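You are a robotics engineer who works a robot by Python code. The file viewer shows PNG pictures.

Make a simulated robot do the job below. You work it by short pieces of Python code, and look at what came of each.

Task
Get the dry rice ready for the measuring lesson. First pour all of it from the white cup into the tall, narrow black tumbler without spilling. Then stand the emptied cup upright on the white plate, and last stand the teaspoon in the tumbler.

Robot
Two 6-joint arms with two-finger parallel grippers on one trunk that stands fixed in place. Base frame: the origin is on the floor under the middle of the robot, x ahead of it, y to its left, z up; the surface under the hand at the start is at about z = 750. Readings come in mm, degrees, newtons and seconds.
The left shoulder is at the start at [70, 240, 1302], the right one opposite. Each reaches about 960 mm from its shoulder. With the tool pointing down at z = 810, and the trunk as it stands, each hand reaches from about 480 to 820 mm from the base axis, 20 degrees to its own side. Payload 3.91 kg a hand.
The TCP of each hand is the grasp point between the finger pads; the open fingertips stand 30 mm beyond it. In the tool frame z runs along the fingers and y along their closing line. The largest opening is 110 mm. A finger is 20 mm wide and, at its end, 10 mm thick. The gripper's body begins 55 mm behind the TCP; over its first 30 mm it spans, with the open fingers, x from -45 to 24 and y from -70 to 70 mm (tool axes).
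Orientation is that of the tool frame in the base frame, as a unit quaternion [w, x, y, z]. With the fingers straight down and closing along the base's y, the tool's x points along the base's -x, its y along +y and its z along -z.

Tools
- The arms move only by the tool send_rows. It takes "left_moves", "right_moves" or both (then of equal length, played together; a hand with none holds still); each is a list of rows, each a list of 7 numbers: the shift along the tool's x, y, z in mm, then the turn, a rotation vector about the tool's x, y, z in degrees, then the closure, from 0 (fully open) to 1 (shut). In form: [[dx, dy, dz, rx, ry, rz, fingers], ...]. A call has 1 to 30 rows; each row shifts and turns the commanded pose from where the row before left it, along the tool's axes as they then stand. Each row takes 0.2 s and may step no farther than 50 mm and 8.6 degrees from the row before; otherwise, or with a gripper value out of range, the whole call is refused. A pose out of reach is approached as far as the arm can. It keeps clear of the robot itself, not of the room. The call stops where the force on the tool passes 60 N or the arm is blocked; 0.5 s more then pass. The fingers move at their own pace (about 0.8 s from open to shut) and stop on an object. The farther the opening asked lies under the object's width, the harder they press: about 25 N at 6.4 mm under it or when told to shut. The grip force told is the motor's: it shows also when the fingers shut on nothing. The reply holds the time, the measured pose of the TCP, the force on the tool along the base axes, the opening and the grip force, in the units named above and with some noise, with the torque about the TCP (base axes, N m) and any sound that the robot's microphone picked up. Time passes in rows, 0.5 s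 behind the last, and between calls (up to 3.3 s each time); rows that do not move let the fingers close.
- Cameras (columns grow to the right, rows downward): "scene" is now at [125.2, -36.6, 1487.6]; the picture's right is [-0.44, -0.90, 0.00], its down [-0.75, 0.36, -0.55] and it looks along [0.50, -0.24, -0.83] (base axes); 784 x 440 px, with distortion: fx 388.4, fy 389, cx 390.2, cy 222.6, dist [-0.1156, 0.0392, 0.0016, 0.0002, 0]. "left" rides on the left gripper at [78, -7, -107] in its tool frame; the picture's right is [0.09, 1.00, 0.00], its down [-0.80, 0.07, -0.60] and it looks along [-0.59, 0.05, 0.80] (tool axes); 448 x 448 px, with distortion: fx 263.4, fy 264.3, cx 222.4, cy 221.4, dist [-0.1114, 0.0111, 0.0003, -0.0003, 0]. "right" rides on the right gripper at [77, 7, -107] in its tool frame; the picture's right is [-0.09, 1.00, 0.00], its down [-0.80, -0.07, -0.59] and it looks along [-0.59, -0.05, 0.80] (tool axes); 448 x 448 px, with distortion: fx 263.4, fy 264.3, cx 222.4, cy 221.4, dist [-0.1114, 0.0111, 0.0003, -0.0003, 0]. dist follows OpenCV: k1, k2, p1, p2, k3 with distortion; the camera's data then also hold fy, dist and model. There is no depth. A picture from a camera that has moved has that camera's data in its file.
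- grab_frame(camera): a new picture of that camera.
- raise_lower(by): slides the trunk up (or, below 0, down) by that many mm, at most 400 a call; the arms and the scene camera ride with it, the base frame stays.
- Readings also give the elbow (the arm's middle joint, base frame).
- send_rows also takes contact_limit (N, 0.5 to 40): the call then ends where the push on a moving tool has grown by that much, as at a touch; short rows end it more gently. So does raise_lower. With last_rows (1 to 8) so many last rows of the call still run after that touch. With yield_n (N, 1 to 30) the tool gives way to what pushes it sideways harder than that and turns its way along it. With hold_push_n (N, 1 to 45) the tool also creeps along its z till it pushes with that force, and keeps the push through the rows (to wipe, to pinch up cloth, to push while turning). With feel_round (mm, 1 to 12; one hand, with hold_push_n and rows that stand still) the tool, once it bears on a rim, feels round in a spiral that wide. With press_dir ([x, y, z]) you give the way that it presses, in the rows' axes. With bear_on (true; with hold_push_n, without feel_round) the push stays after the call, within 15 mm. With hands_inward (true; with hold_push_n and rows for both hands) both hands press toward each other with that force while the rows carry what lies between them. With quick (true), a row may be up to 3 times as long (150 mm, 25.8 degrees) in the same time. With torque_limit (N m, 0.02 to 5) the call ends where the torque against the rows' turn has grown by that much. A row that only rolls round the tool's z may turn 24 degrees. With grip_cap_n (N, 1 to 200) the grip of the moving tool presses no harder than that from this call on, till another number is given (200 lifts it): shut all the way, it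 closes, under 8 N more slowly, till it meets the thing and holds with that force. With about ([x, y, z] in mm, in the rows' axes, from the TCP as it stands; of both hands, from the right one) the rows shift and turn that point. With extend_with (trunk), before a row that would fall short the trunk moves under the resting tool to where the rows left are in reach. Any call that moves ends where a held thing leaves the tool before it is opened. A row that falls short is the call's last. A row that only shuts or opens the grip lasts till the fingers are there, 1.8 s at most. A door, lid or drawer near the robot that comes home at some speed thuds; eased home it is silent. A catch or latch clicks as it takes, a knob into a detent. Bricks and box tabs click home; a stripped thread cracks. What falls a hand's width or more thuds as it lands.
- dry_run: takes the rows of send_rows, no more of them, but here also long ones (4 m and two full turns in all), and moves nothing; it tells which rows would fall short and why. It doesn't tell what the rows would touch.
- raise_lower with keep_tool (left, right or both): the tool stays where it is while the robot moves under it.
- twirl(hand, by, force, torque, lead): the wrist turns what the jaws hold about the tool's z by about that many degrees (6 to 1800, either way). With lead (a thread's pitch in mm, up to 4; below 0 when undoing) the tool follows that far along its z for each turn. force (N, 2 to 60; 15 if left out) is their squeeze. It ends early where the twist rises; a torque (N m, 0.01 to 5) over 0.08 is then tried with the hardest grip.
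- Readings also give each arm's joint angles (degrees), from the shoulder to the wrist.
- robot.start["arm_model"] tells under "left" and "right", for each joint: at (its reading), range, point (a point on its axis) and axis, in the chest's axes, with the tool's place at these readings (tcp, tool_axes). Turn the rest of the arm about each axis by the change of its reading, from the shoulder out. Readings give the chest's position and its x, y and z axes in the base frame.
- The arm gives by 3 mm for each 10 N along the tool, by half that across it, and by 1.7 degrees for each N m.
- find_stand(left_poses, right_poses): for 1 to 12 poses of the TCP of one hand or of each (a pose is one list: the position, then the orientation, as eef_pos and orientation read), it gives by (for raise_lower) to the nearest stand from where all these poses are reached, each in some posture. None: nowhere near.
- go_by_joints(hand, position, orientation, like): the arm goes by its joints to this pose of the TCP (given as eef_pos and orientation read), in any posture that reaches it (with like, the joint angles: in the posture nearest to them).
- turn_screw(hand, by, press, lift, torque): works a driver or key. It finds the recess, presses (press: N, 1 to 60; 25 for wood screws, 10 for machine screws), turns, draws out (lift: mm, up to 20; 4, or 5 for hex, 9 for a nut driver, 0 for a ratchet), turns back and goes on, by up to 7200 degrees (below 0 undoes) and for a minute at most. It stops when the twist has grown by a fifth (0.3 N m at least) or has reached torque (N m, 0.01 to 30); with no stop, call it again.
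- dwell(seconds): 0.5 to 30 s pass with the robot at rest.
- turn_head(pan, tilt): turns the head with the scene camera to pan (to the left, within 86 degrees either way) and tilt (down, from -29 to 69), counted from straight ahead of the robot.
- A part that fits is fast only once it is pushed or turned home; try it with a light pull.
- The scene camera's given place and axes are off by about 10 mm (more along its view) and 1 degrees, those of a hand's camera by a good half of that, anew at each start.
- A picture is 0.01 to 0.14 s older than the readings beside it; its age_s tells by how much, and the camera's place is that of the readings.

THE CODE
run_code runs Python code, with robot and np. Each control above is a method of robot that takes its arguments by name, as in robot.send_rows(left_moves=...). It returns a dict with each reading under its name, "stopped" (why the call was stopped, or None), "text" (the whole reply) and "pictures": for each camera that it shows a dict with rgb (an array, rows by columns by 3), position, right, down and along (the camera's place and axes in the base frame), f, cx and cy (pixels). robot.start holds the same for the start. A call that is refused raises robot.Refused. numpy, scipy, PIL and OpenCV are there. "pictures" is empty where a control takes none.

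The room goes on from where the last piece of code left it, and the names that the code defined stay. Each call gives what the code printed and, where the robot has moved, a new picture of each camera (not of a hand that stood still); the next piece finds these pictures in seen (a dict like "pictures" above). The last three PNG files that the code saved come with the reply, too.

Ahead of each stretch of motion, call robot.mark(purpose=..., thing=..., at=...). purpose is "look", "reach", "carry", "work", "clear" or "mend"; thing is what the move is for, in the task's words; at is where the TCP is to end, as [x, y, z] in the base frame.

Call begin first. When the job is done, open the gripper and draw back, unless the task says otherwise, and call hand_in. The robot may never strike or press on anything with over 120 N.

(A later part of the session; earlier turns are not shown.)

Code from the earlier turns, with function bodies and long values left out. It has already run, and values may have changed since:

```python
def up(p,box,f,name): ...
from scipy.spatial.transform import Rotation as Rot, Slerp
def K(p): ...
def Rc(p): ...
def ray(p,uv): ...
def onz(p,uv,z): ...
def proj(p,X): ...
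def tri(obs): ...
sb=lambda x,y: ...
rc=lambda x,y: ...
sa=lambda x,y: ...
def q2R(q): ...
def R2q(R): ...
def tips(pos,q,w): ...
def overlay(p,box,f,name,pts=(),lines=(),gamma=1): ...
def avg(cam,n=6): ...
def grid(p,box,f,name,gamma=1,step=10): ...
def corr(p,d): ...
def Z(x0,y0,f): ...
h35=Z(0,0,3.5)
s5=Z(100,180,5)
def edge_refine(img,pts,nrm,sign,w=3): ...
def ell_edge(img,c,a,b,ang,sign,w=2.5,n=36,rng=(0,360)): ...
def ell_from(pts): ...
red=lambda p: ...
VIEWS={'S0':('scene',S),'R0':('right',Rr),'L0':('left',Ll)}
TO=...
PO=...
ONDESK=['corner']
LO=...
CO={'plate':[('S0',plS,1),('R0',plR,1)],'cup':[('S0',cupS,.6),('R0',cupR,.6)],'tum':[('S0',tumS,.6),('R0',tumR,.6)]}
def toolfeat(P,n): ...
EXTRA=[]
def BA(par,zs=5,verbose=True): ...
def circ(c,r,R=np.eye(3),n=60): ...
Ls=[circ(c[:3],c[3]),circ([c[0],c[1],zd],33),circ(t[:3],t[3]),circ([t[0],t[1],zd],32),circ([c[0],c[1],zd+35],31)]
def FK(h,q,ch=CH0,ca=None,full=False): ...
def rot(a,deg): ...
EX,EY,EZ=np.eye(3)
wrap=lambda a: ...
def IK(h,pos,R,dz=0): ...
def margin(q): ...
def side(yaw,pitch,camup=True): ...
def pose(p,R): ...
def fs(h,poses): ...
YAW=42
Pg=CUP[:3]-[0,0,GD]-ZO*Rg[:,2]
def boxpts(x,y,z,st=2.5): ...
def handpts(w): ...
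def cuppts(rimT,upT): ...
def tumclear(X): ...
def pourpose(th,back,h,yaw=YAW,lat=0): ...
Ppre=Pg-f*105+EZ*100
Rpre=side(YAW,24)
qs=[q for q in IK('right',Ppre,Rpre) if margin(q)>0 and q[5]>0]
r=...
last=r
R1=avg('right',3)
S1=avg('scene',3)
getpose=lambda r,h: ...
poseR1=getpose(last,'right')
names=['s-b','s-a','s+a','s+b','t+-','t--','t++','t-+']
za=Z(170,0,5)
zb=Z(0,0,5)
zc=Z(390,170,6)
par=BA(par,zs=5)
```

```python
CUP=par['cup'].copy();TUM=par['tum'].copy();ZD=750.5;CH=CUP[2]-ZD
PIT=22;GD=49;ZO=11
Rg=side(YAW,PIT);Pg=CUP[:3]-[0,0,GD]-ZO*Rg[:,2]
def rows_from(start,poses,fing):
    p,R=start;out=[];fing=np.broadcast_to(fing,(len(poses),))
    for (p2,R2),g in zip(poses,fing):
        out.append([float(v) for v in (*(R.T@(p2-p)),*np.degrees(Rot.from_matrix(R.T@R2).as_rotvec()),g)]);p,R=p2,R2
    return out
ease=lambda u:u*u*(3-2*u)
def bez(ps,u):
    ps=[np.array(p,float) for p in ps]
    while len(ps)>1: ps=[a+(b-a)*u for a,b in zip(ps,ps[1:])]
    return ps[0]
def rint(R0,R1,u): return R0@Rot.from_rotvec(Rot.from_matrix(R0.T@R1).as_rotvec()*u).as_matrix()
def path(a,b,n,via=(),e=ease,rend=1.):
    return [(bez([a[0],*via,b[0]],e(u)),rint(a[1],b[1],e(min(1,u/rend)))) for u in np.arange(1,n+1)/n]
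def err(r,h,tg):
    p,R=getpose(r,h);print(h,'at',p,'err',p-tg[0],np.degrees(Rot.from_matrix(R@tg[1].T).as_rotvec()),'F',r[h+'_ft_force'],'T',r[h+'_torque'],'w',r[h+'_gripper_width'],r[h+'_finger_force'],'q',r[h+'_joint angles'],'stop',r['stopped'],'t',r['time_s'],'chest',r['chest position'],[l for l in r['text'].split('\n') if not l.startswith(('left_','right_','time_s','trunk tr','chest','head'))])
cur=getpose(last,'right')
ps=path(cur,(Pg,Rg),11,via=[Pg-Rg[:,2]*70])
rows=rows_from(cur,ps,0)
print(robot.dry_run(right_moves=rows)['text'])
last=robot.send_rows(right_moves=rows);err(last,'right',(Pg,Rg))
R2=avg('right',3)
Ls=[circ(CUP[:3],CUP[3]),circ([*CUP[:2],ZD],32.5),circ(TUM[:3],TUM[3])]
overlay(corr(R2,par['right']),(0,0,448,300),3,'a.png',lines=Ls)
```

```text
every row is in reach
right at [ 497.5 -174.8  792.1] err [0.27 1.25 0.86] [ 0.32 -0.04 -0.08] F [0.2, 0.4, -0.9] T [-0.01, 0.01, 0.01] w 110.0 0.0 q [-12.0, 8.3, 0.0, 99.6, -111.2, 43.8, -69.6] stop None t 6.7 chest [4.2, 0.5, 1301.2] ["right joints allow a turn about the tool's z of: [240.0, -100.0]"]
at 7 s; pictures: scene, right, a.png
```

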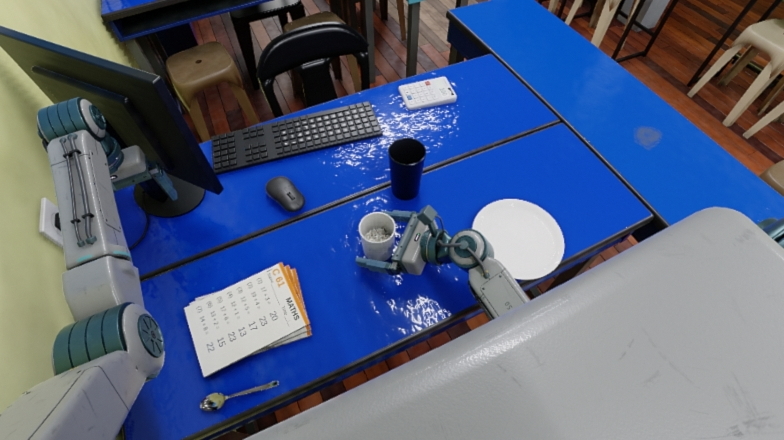

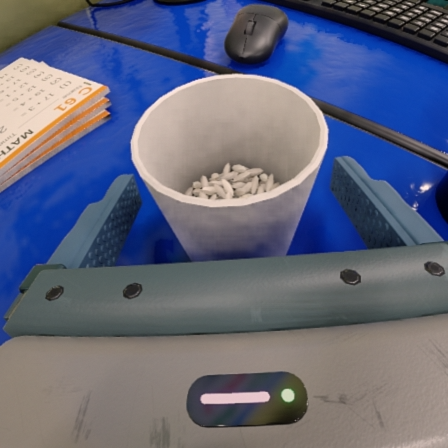

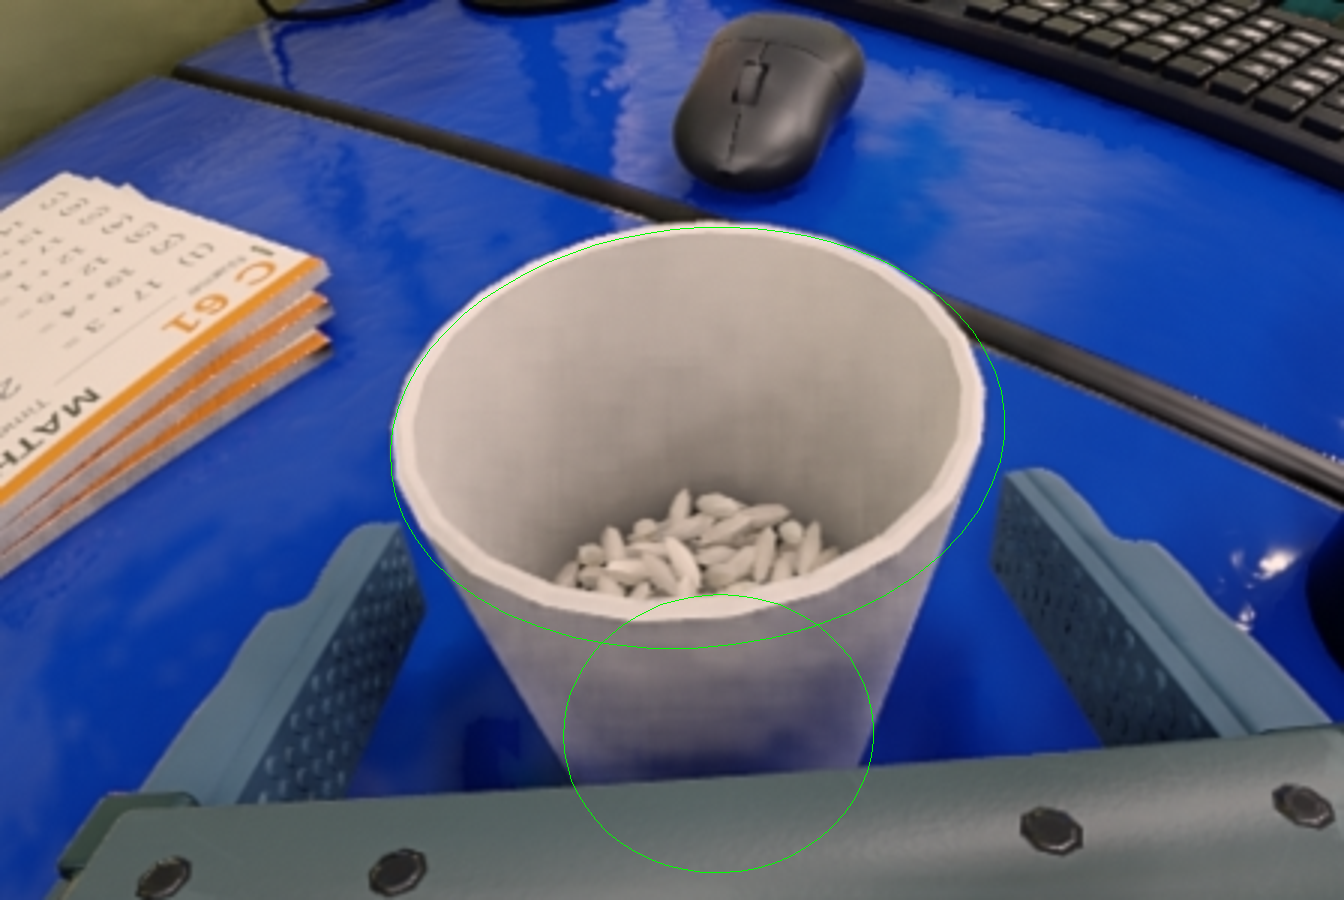

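```python
z3=Z(0,0,3);VIEWS['R2']=('right',R2)
CO['cup'].append(('R2',[z3(*v) for v in[(392,440),(408,370),(470,302),(560,250),(700,219),(800,228),(900,270),(965,335),(986,400),(970,470),(910,545),(800,603),(670,621),(550,606),(455,555),(405,490)]],.6))
PO['pap1'].append(('R2',z3(320,258),.7));PO['pap3'].append(('R2',z3(329,338),.7));PO['papB'].append(('R2',z3(64,171),.7));PO['cornL'].append(('R2',z3(163,76),1.5))
LO['seam'].append(('R2',[z3(190,73),z3(640,202),z3(1020,345),z3(1330,484)]))
par=BA(par,zs=3,verbose=False);print(par['cup'],par['tum'],par['zd'],par['right'],par['scene'])
pg,Rg_=getpose(last,'right');print('cup axis in tool',Rg_.T@(par['cup'][:3]-[0,0,GD]-pg))
last=robot.send_rows(right_moves=[[0,0,0,0,0,0,1]],grip_cap_n=22);err(last,'right',(Pg,Rg))
R3=avg('right',3);CUP=par['cup'].copy();TUM=par['tum'].copy()
overlay(corr(R3,par['right']),(0,0,448,300),3,'a.png',lines=[circ(CUP[:3],CUP[3])])
```

```text
[ 504.85 -168.24  836.57   35.98] [ 620.01 -292.05  882.83   39.16] [751.37] [-5.39  3.26  5.66 -0.23 -0.25  0.05] [-8.81  9.61  5.84 -0.66 -0.76 -0.43]
cup axis in tool [-0.55  0.05 10.83]
right at [ 497.6 -175.   792.5] err [0.37 1.05 1.26] [ 0.12 -0.05 -0.23] F [0.0, -0.7, 0.7] T [-0.02, 0.06, 0.04] w 65.6 21.7 q [-12.0, 8.3, 0.0, 99.6, -111.3, 43.7, -69.6] stop None t 8.4 chest [4.1, 0.3, 1301.2] ["right joints allow a turn about the tool's z of: [240.0, -100.0]"]
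at 8 s; pictures: scene, right, a.png
```

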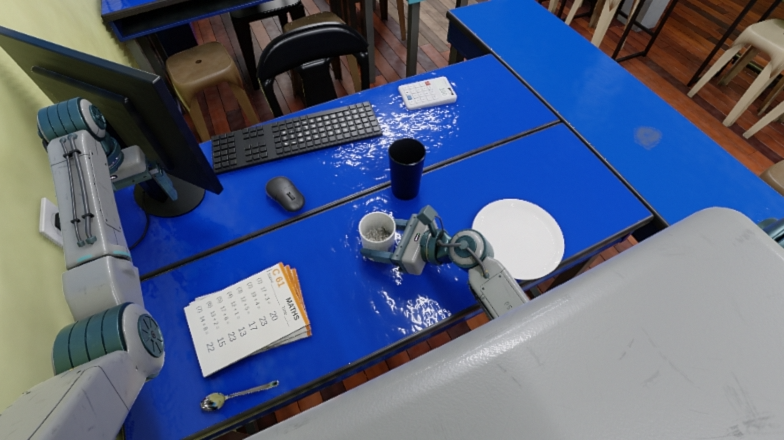

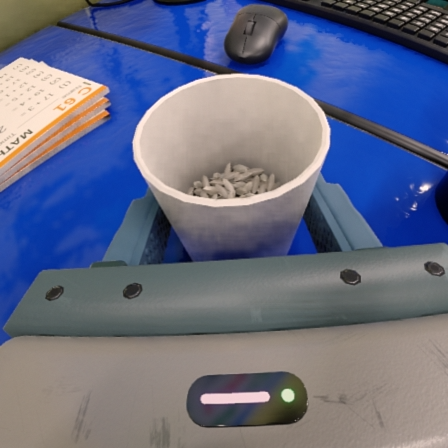

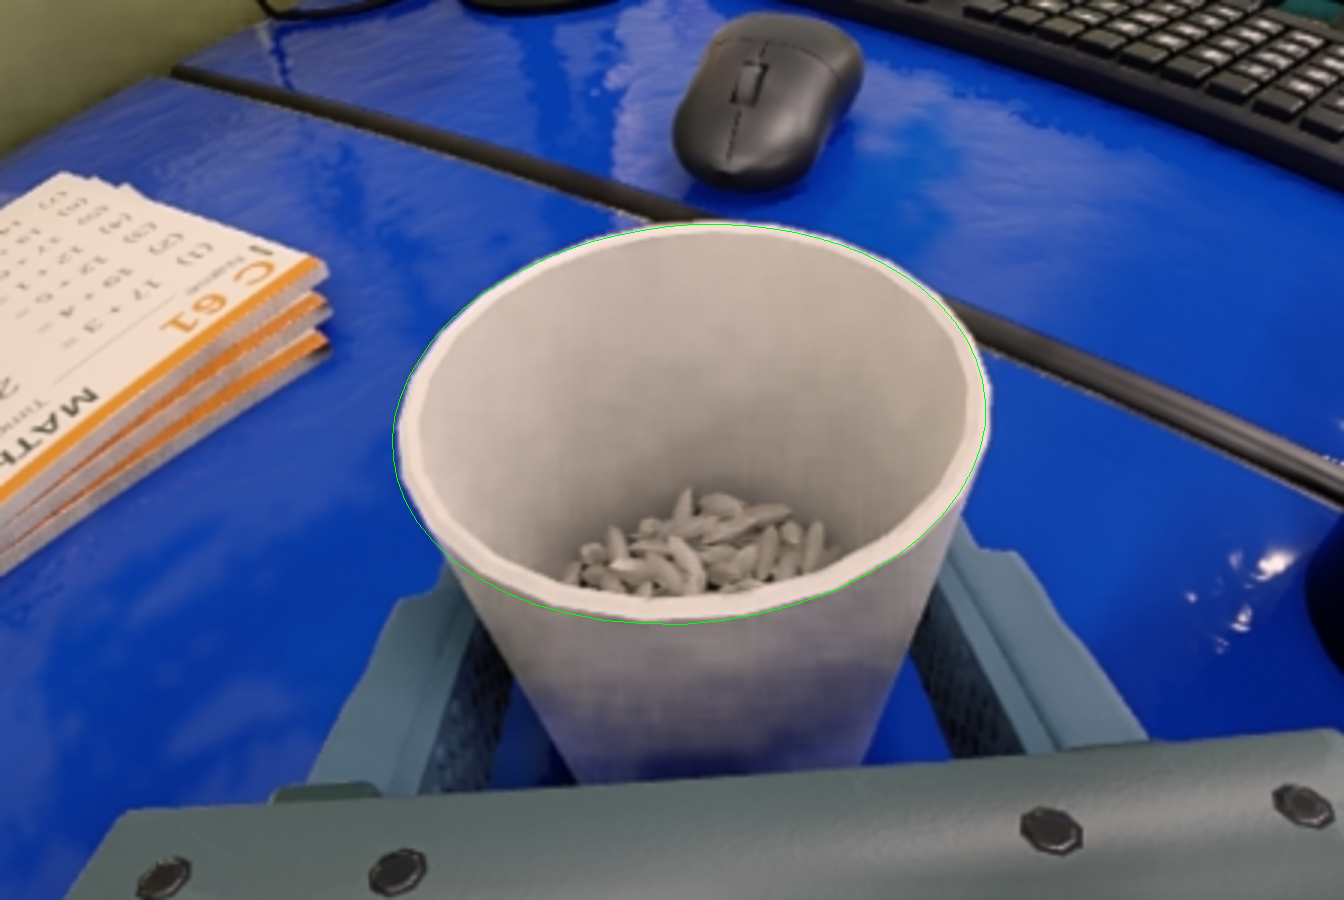

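```python
pg,Rg_=getpose(last,'right');GRASP=(pg,Rg_)
rimT=Rg_.T@(CUP[:3]-pg);upT=Rg_.T@EZ;rimT[1]+=.3;ZD=751;CH=CUP[2]-ZD
fp,bp=handpts(66);cp=cuppts(rimT,upT)
clr=lambda p,R:[round(float(tumclear(p+X@R.T)),1) for X in(cp,fp,bp)]
tg=pourpose(45,30,32)
n=14;ps=[]
for u in np.arange(1,n+1)/n:
    ps.append((bez([pg,pg+EZ*70,[pg[0]+15,pg[1]-15,tg[0][2]],tg[0]],ease(u)),rint(Rg_,tg[1],ease(max(0,(u-.25)/.75)))))
print([clr(*p) for p in ps[5:]])
rows=rows_from(GRASP,ps,1);print(robot.dry_run(right_moves=rows)['text'])
robot.mark(purpose='carry',thing='white cup',at=[float(v) for v in tg[0]])
last=robot.send_rows(right_moves=rows);err(last,'right',tg)
def show(name='a.png',box=(0,0,448,300),f=3,gamma=.7):
    global Rn,Sn
    Rn=avg('right',3);Sn=avg('scene',3);p,R=getpose(last,'right')
    a=np.cross(upT,[0,1,0]);a/=np.linalg.norm(a);M=np.array([a,np.cross(upT,a),upT]).T
    L=[p+circ(rimT,CUP[3],M)@R.T,circ(TUM[:3],TUM[3])]
    overlay(corr(Rn,par['right']),box,f,name,lines=L,gamma=gamma)
    overlay(corr(Sn,par['scene']),(310,90,490,240),6,'b.png',lines=L,gamma=gamma)
show()
```

```text
[[80.0, 70.0, 74.3], [72.5, 62.0, 68.2], [63.7, 52.7, 60.9], [54.0, 42.8, 52.6], [43.7, 32.5, 43.9], [33.7, 22.4, 35.6], [25.2, 13.7, 28.8], [19.3, 7.8, 24.4], [17.2, 5.6, 22.8]]
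every row is in reach
right at [ 555.2 -234.8  909.2] err [ 0.55 -0.52  0.03] [-0.42 -0.13 -0.26] F [-0.1, -1.0, -2.1] T [-0.04, 0.02, 0.0] w 65.6 20.9 q [1.0, 23.4, 0.0, 98.5, -90.4, 59.0, -22.6] stop None t 11.6 chest [4.4, 0.0, 1302.3] ["right joints allow a turn about the tool's z of: [190.0, -150.0]"]
at 12 s; pictures: scene, right, a.png, b.png
```

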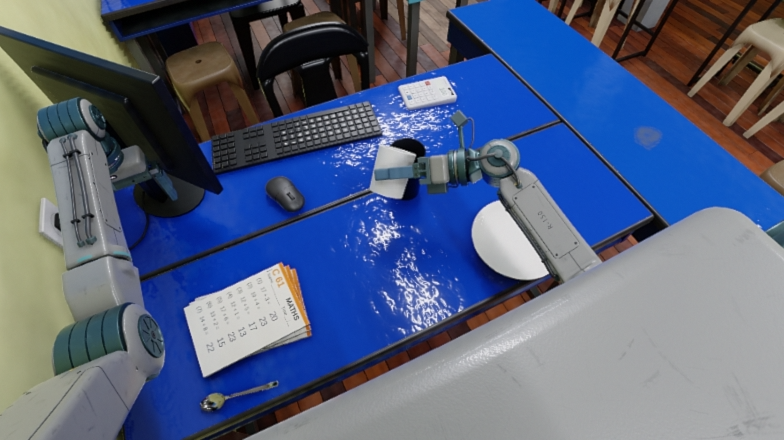

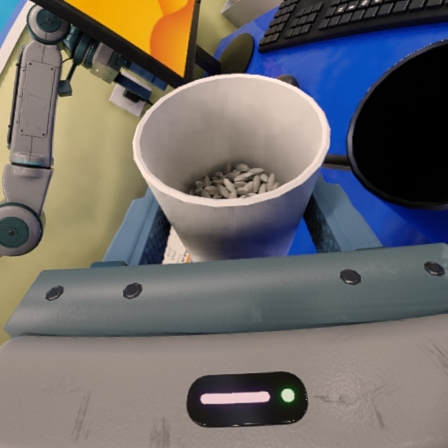

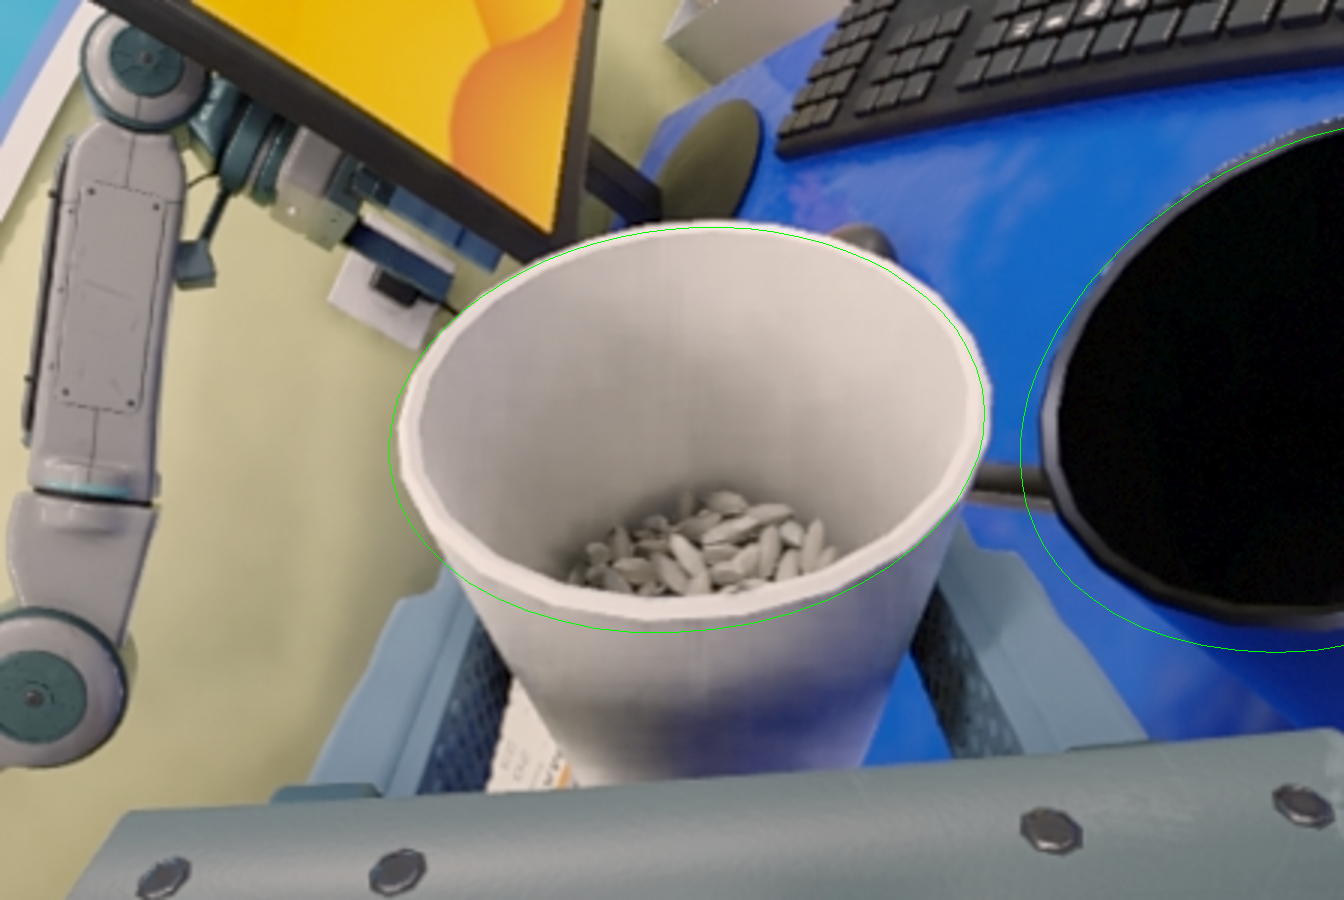

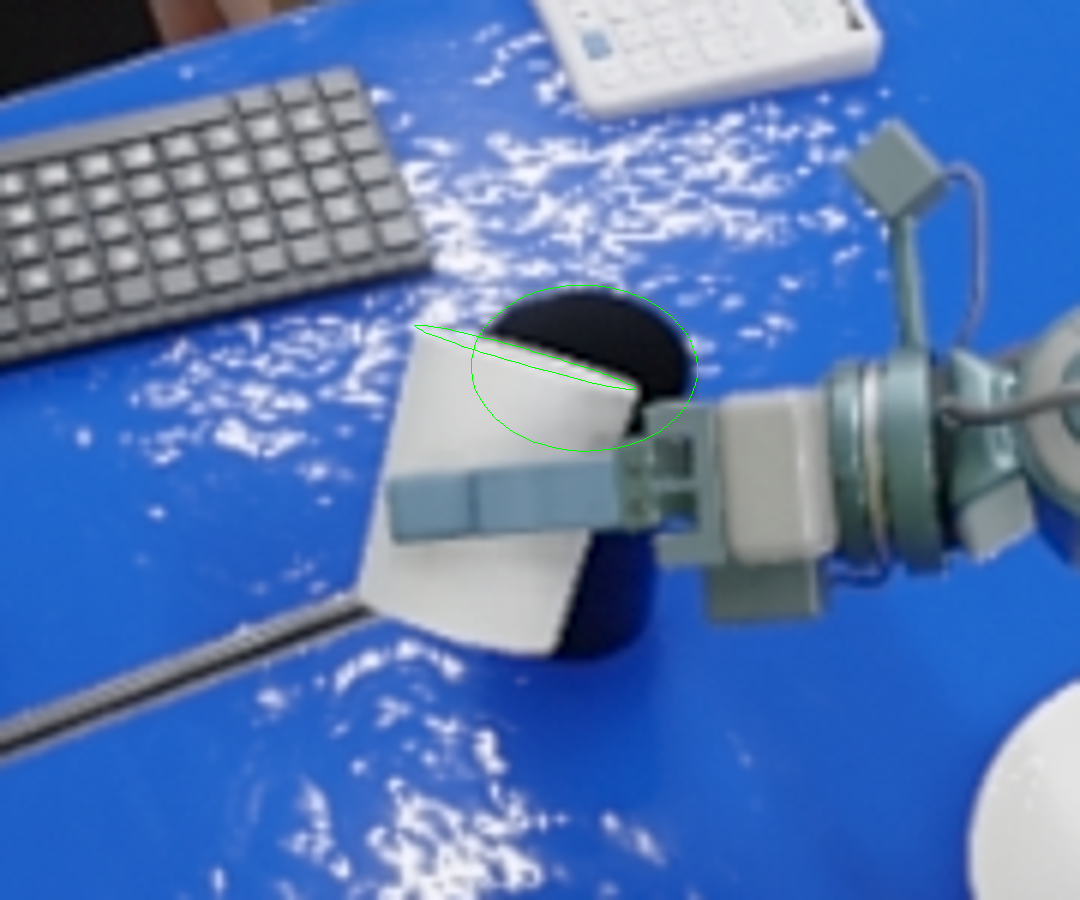

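```python
VIEWS['R4']=('right',Rn)
CO['tum'].append(('R4',[z3(*v) for v in[(1330,118),(1250,150),(1170,203),(1100,272),(1055,350),(1040,420),(1050,500),(1090,565),(1160,607),(1250,627),(1335,626)]],.6))
par=BA(par,zs=3,verbose=False);print(par['cup'],par['tum'],par['zd'],par['right'],par['scene'])
CUP=par['cup'].copy();TUM=par['tum'].copy()
rimT=GRASP[1].T@(CUP[:3]-GRASP[0]);print(rimT,upT);rimT[1]=0.2
cp=cuppts(rimT,upT)
KN=np.array([(45,31,32),(60,19,22),(70,15,15.5),(80,14,10),(90,14,6),(100,14,3),(110,14,1),(125,13,0),(145,12,0)])
from scipy.interpolate import PchipInterpolator
PI=PchipInterpolator(KN[:,0],KN[:,1:]);pp=lambda th:pourpose(th,*PI(th))
for th in range(45,146,5): print(th,pp(th)[0],clr(*pp(th)))
show()
```

```text
[ 505.07 -168.1   835.77   36.09] [ 624.05 -292.22  880.24   39.67] [750.52] [-5.31  3.59  6.18 -0.23 -0.27  0.09] [-7.57  9.11  5.72 -0.69 -0.88 -0.47]
[43.94 -0.21 -6.7 ] [ 0.93 -0.   -0.37]
45 [ 558.08 -234.15  907.33] [17.5, 5.8, 23.2]
50 [ 561.18 -237.59  908.89] [14.3, 3.6, 19.5]
55 [ 564.03 -240.76  910.49] [11.7, 2.2, 16.2]
60 [ 566.55 -243.55  912.07] [9.7, 1.6, 13.9]
65 [ 568.9  -246.17  913.56] [8.2, 1.4, 12.8]
70 [ 570.93 -248.42  915.08] [7.1, 1.9, 13.0]
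75 [ 572.66 -250.34  916.72] [6.6, 3.0, 13.3]
80 [ 574.39 -252.26  918.51] [6.4, 4.3, 13.6]
85 [ 576.16 -254.23  920.52] [6.5, 5.6, 13.8]
90 [ 578.17 -256.46  922.58] [6.8, 6.4, 14.1]
95 [ 580.4  -258.94  924.58] [7.1, 6.8, 14.1]
100 [ 582.83 -261.64  926.54] [7.7, 7.1, 14.2]
105 [ 585.45 -264.54  928.37] [8.4, 7.5, 14.1]
110 [ 588.23 -267.64  930.18] [9.4, 8.0, 14.0]
115 [ 591.29 -271.03  931.97] [10.8, 8.3, 13.9]
120 [ 594.62 -274.73  933.49] [12.5, 8.8, 13.8]
125 [ 598.02 -278.51  934.82] [13.4, 9.3, 13.6]
130 [ 601.43 -282.29  935.89] [13.1, 10.3, 13.5]
135 [ 604.88 -286.12  936.53] [12.7, 11.5, 13.3]
140 [ 608.33 -289.96  936.74] [12.1, 12.7, 13.2]
145 [ 611.77 -293.78  936.53] [11.3, 13.9, 13.0]
at 12 s; pictures: a.png, b.png
```

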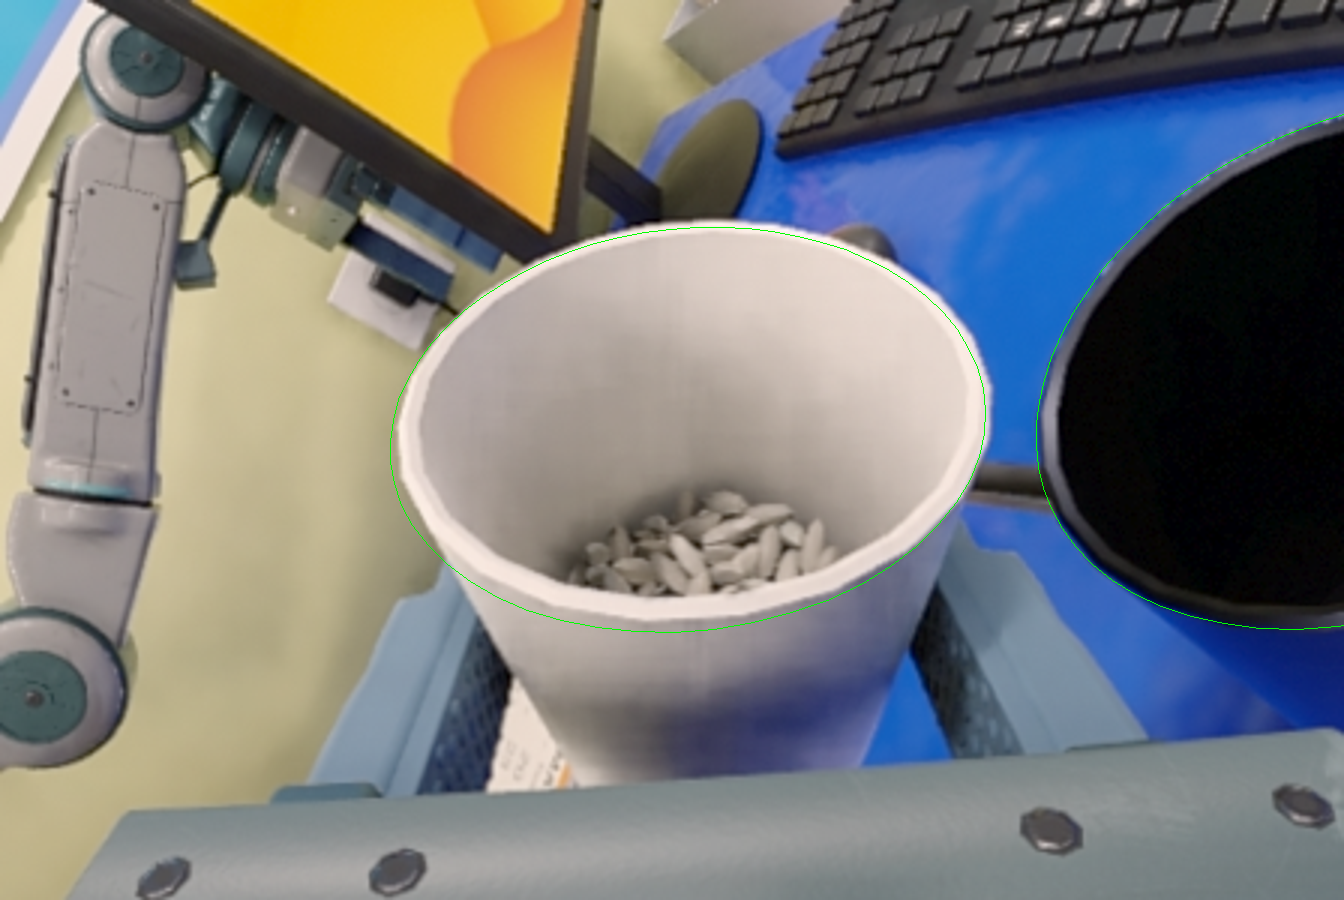

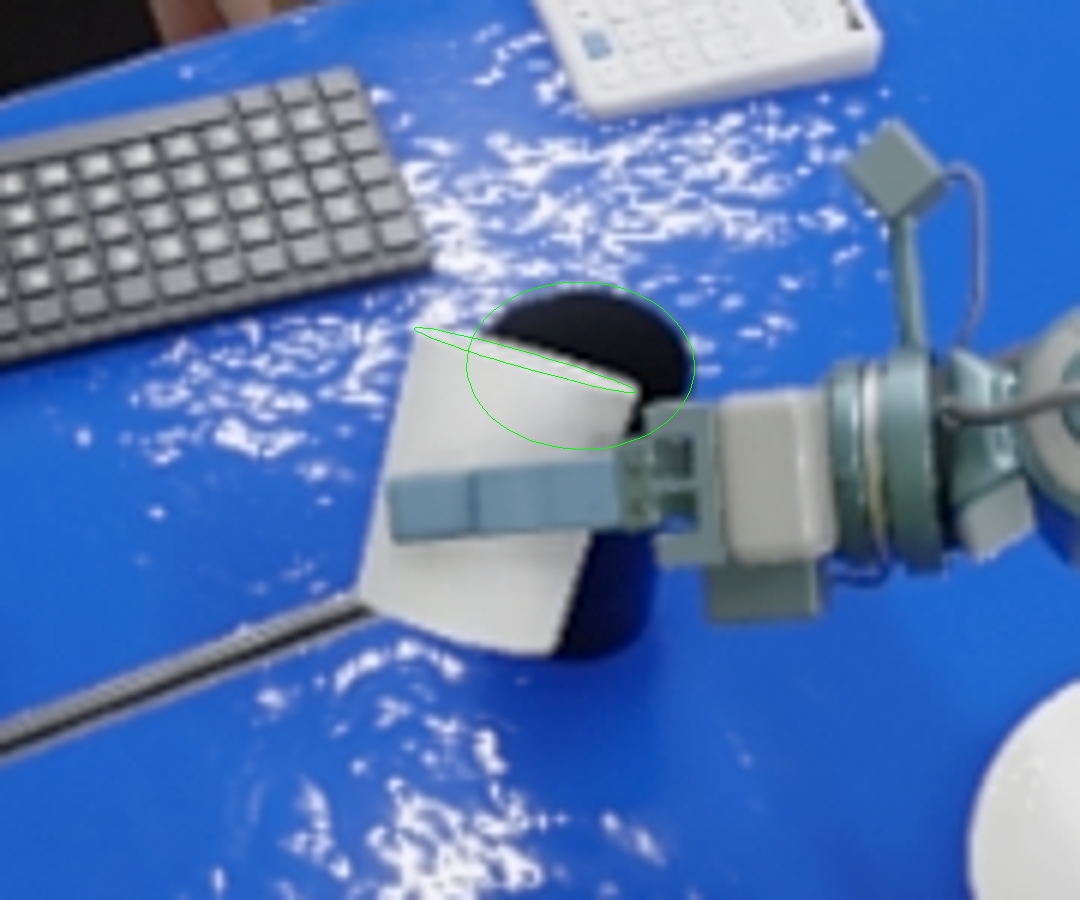

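```python
TUM=np.array([622.8,-292.1,881,39.3])
KN=np.array([(45,30,33),(60,21,26),(70,17,19),(80,14.5,12),(90,14,6.5),(100,14,3),(110,14,1),(125,13,0),(145,12,0)])
PI=PchipInterpolator(KN[:,0],KN[:,1:])
ths=[47,50,54,58,62,65.5,69,72,74.5,77,79,81,83,84.5]
ps=[pp(t) for t in ths];print([clr(*p) for p in ps])
robot.mark(purpose='work',thing='rice from the white cup into the black tumbler',at=[float(v) for v in pp(140)[0]])
last=robot.send_rows(right_moves=rows_from(getpose(last,'right'),ps,1));err(last,'right',ps[-1]);show()
```

```text
[[17.4, 5.1, 23.0], [16.7, 4.6, 21.6], [15.8, 4.1, 19.5], [14.8, 3.7, 17.4], [13.8, 3.6, 15.6], [12.7, 3.7, 14.3], [11.5, 3.9, 13.6], [10.6, 4.1, 13.6], [9.8, 4.3, 13.7], [9.1, 4.5, 13.8], [8.6, 4.8, 13.9], [8.3, 5.2, 14.0], [8.0, 5.6, 14.1], [7.8, 5.9, 14.2]]
right at [ 574.2 -254.3  923.2] err [-0.41 -0.53  0.88] [ 0.16 -0.11  0.26] F [0.8, 0.0, -1.8] T [0.0, -0.01, -0.01] w 65.6 21.8 q [5.8, 24.2, 0.0, 86.8, -69.3, 65.5, -1.2] stop None t 14.9 chest [4.6, 0.0, 1302.3] ["right joints allow a turn about the tool's z of: [170.0, -170.0]"]
at 16 s; pictures: scene, right, a.png, b.png
```

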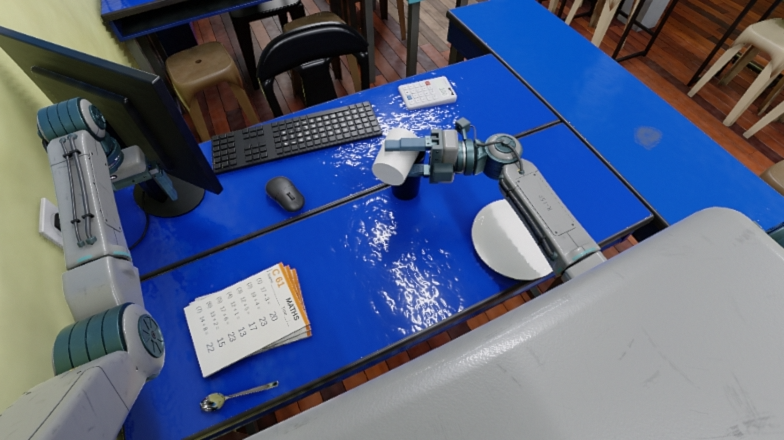

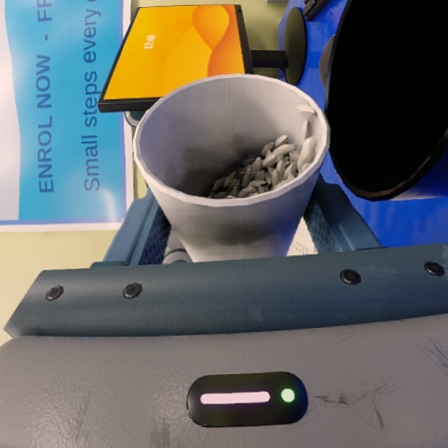

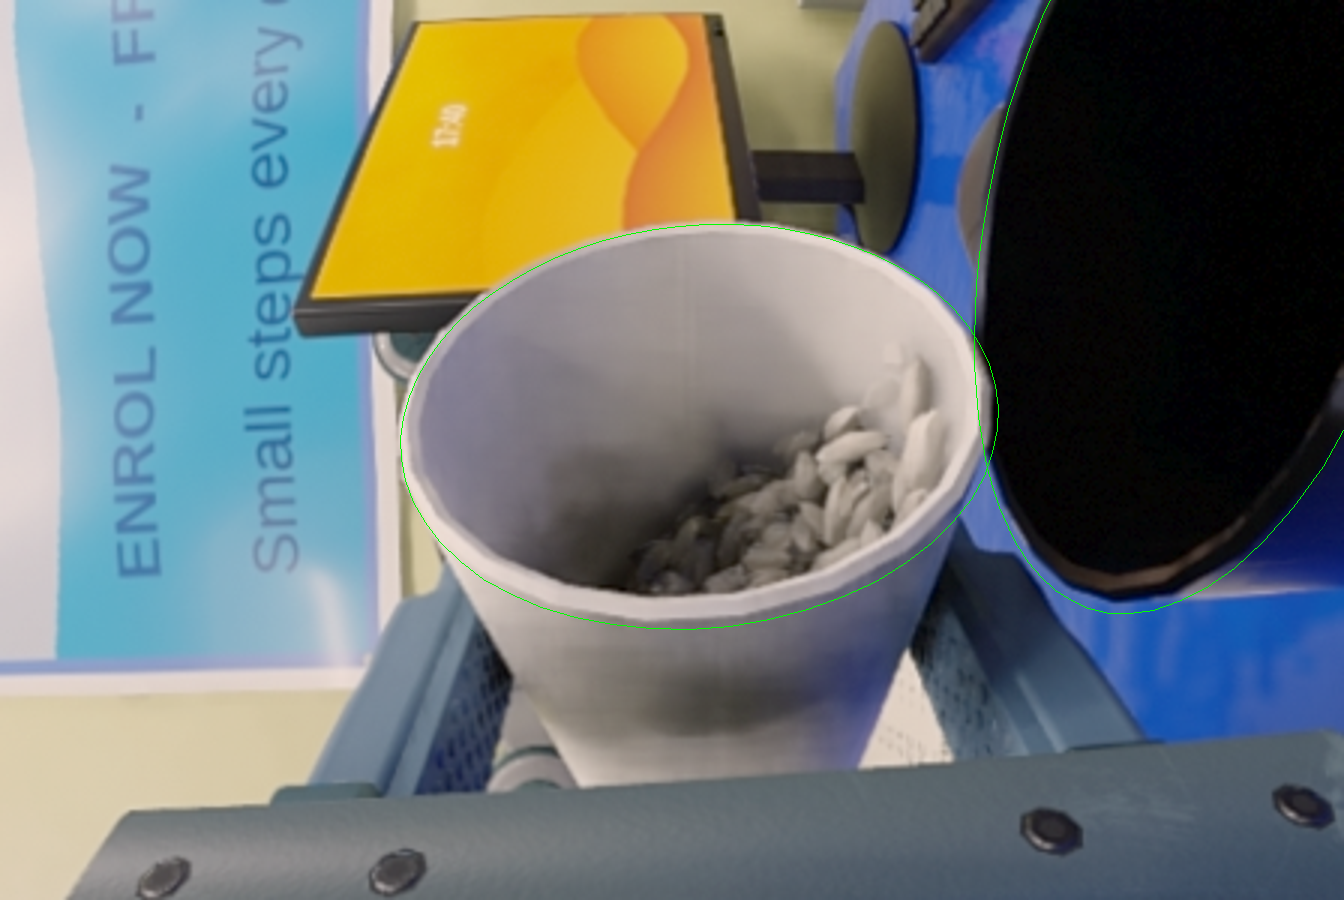

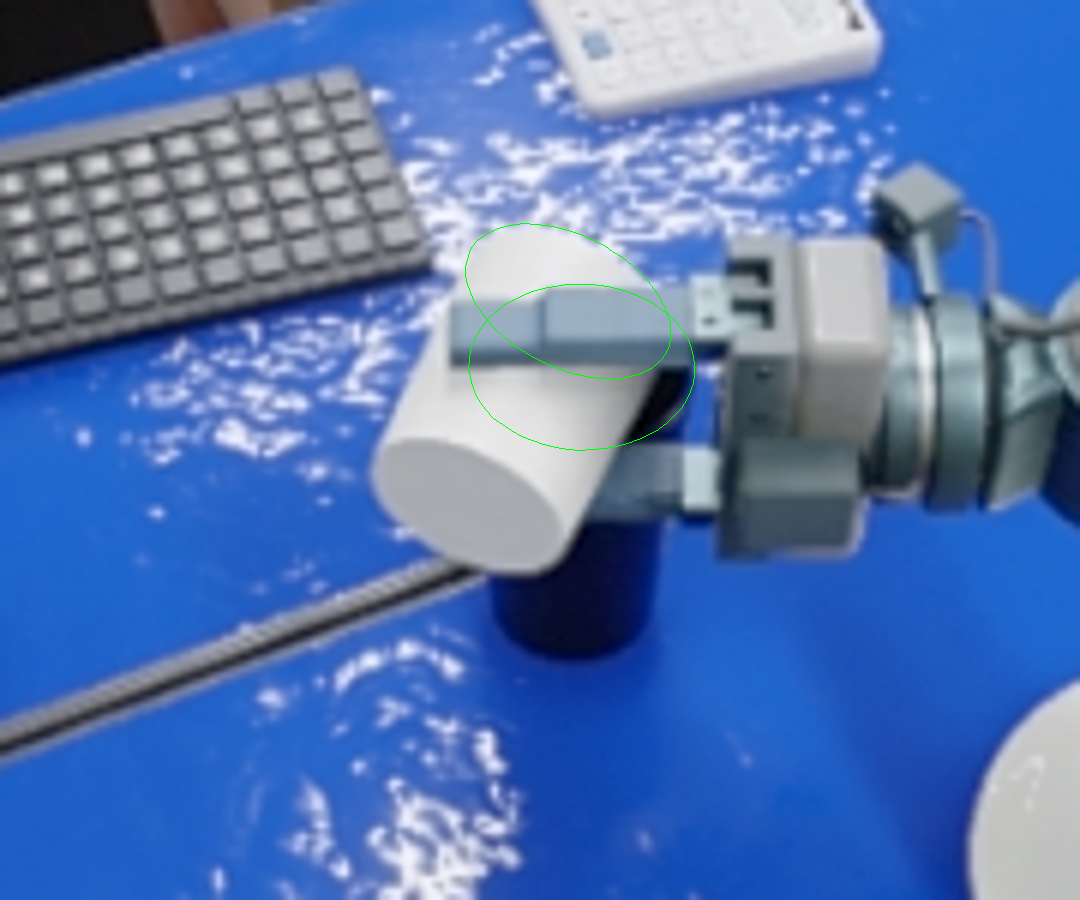

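```python
KN=np.array([(45,30,33),(60,21,26),(70,17,19),(80,14.5,12),(90,13,6),(100,12.5,2.5),(110,12.5,0),(125,12,-1),(145,12,-1)])
PI=PchipInterpolator(KN[:,0],KN[:,1:])
ps=[pp(t) for t in np.linspace(85.5,108,30)];print(np.min([clr(*p) for p in ps],0))
last=robot.send_rows(right_moves=rows_from(getpose(last,'right'),ps,1));err(last,'right',ps[-1])
```

```text
[ 6.8  5.6 14. ]
right at [ 588.4 -268.   929.4] err [ 1.54 -0.63  0.16] [-0.02  0.01 -0.02] F [-0.1, -0.9, -1.0] T [0.0, 0.02, -0.01] w 65.6 21.8 q [7.6, 23.7, 0.0, 81.1, -59.0, 66.6, 13.1] stop None t 22.0 chest [4.6, 0.0, 1302.3] ["right joints allow a turn about the tool's z of: [160.0, -180.0]"]
at 22 s; pictures: scene, right
```

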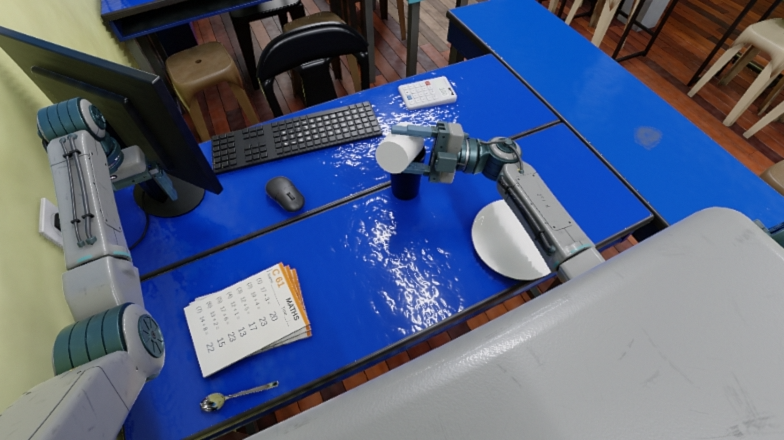

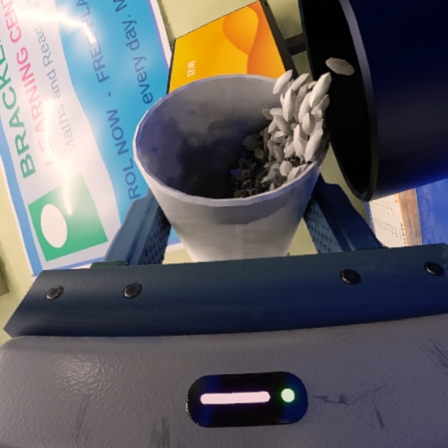

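```python
ps=[pp(t) for t in np.linspace(108.7,128,28)];print(np.min([clr(*p) for p in ps],0))
last=robot.send_rows(right_moves=rows_from(getpose(last,'right'),ps,1));err(last,'right',ps[-1])
```

```text
[ 8.6  6.5 13.5]
right at [ 597.  -280.4  934.3] err [-2.37  0.87 -0.97] [ 0.19 -0.06  0.11] F [-0.7, 0.6, -0.8] T [0.0, 0.0, 0.0] w 65.2 21.2 q [8.3, 23.0, 0.0, 77.6, -50.9, 66.0, 26.1] stop None t 30.0 chest [4.4, 0.0, 1302.3] ["right joints allow a turn about the tool's z of: [140.0, -190.0]"]
at 30 s; pictures: scene, right
```

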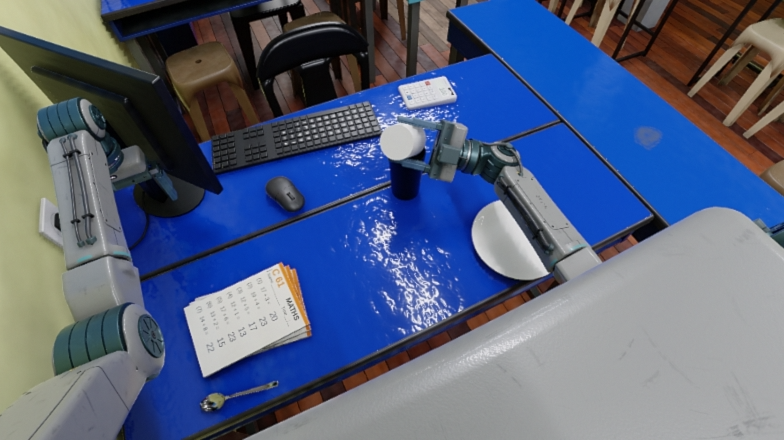

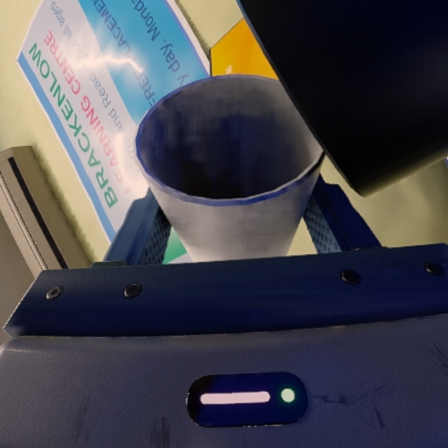

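```python
ps=[pp(t) for t in (130,133,136,139,142,144,145,145,145)];print(np.min([clr(*p) for p in ps],0))
cam=boxpts((62,105),(-12,25),(-145,-98),4);print(min(tumclear(p+cam@R.T) for p,R in ps))
last=robot.send_rows(right_moves=rows_from(getpose(last,'right'),ps,1));err(last,'right',ps[-1]);show(gamma=.5)
```

```text
[10.3  9.4 13.3]
42.936191452350435
right at [ 610.1 -294.7  936.6] err [-0.42 -1.04  0.31] [-0.   -0.11 -0.27] F [-0.3, 0.3, -1.0] T [-0.02, 0.01, 0.02] w 65.2 20.7 q [9.0, 22.6, 0.0, 74.8, -44.9, 63.9, 37.8] stop None t 31.9 chest [4.5, 0.0, 1302.3] ["right joints allow a turn about the tool's z of: [130.0, -210.0]"]
at 32 s; pictures: scene, right, a.png, b.png
```

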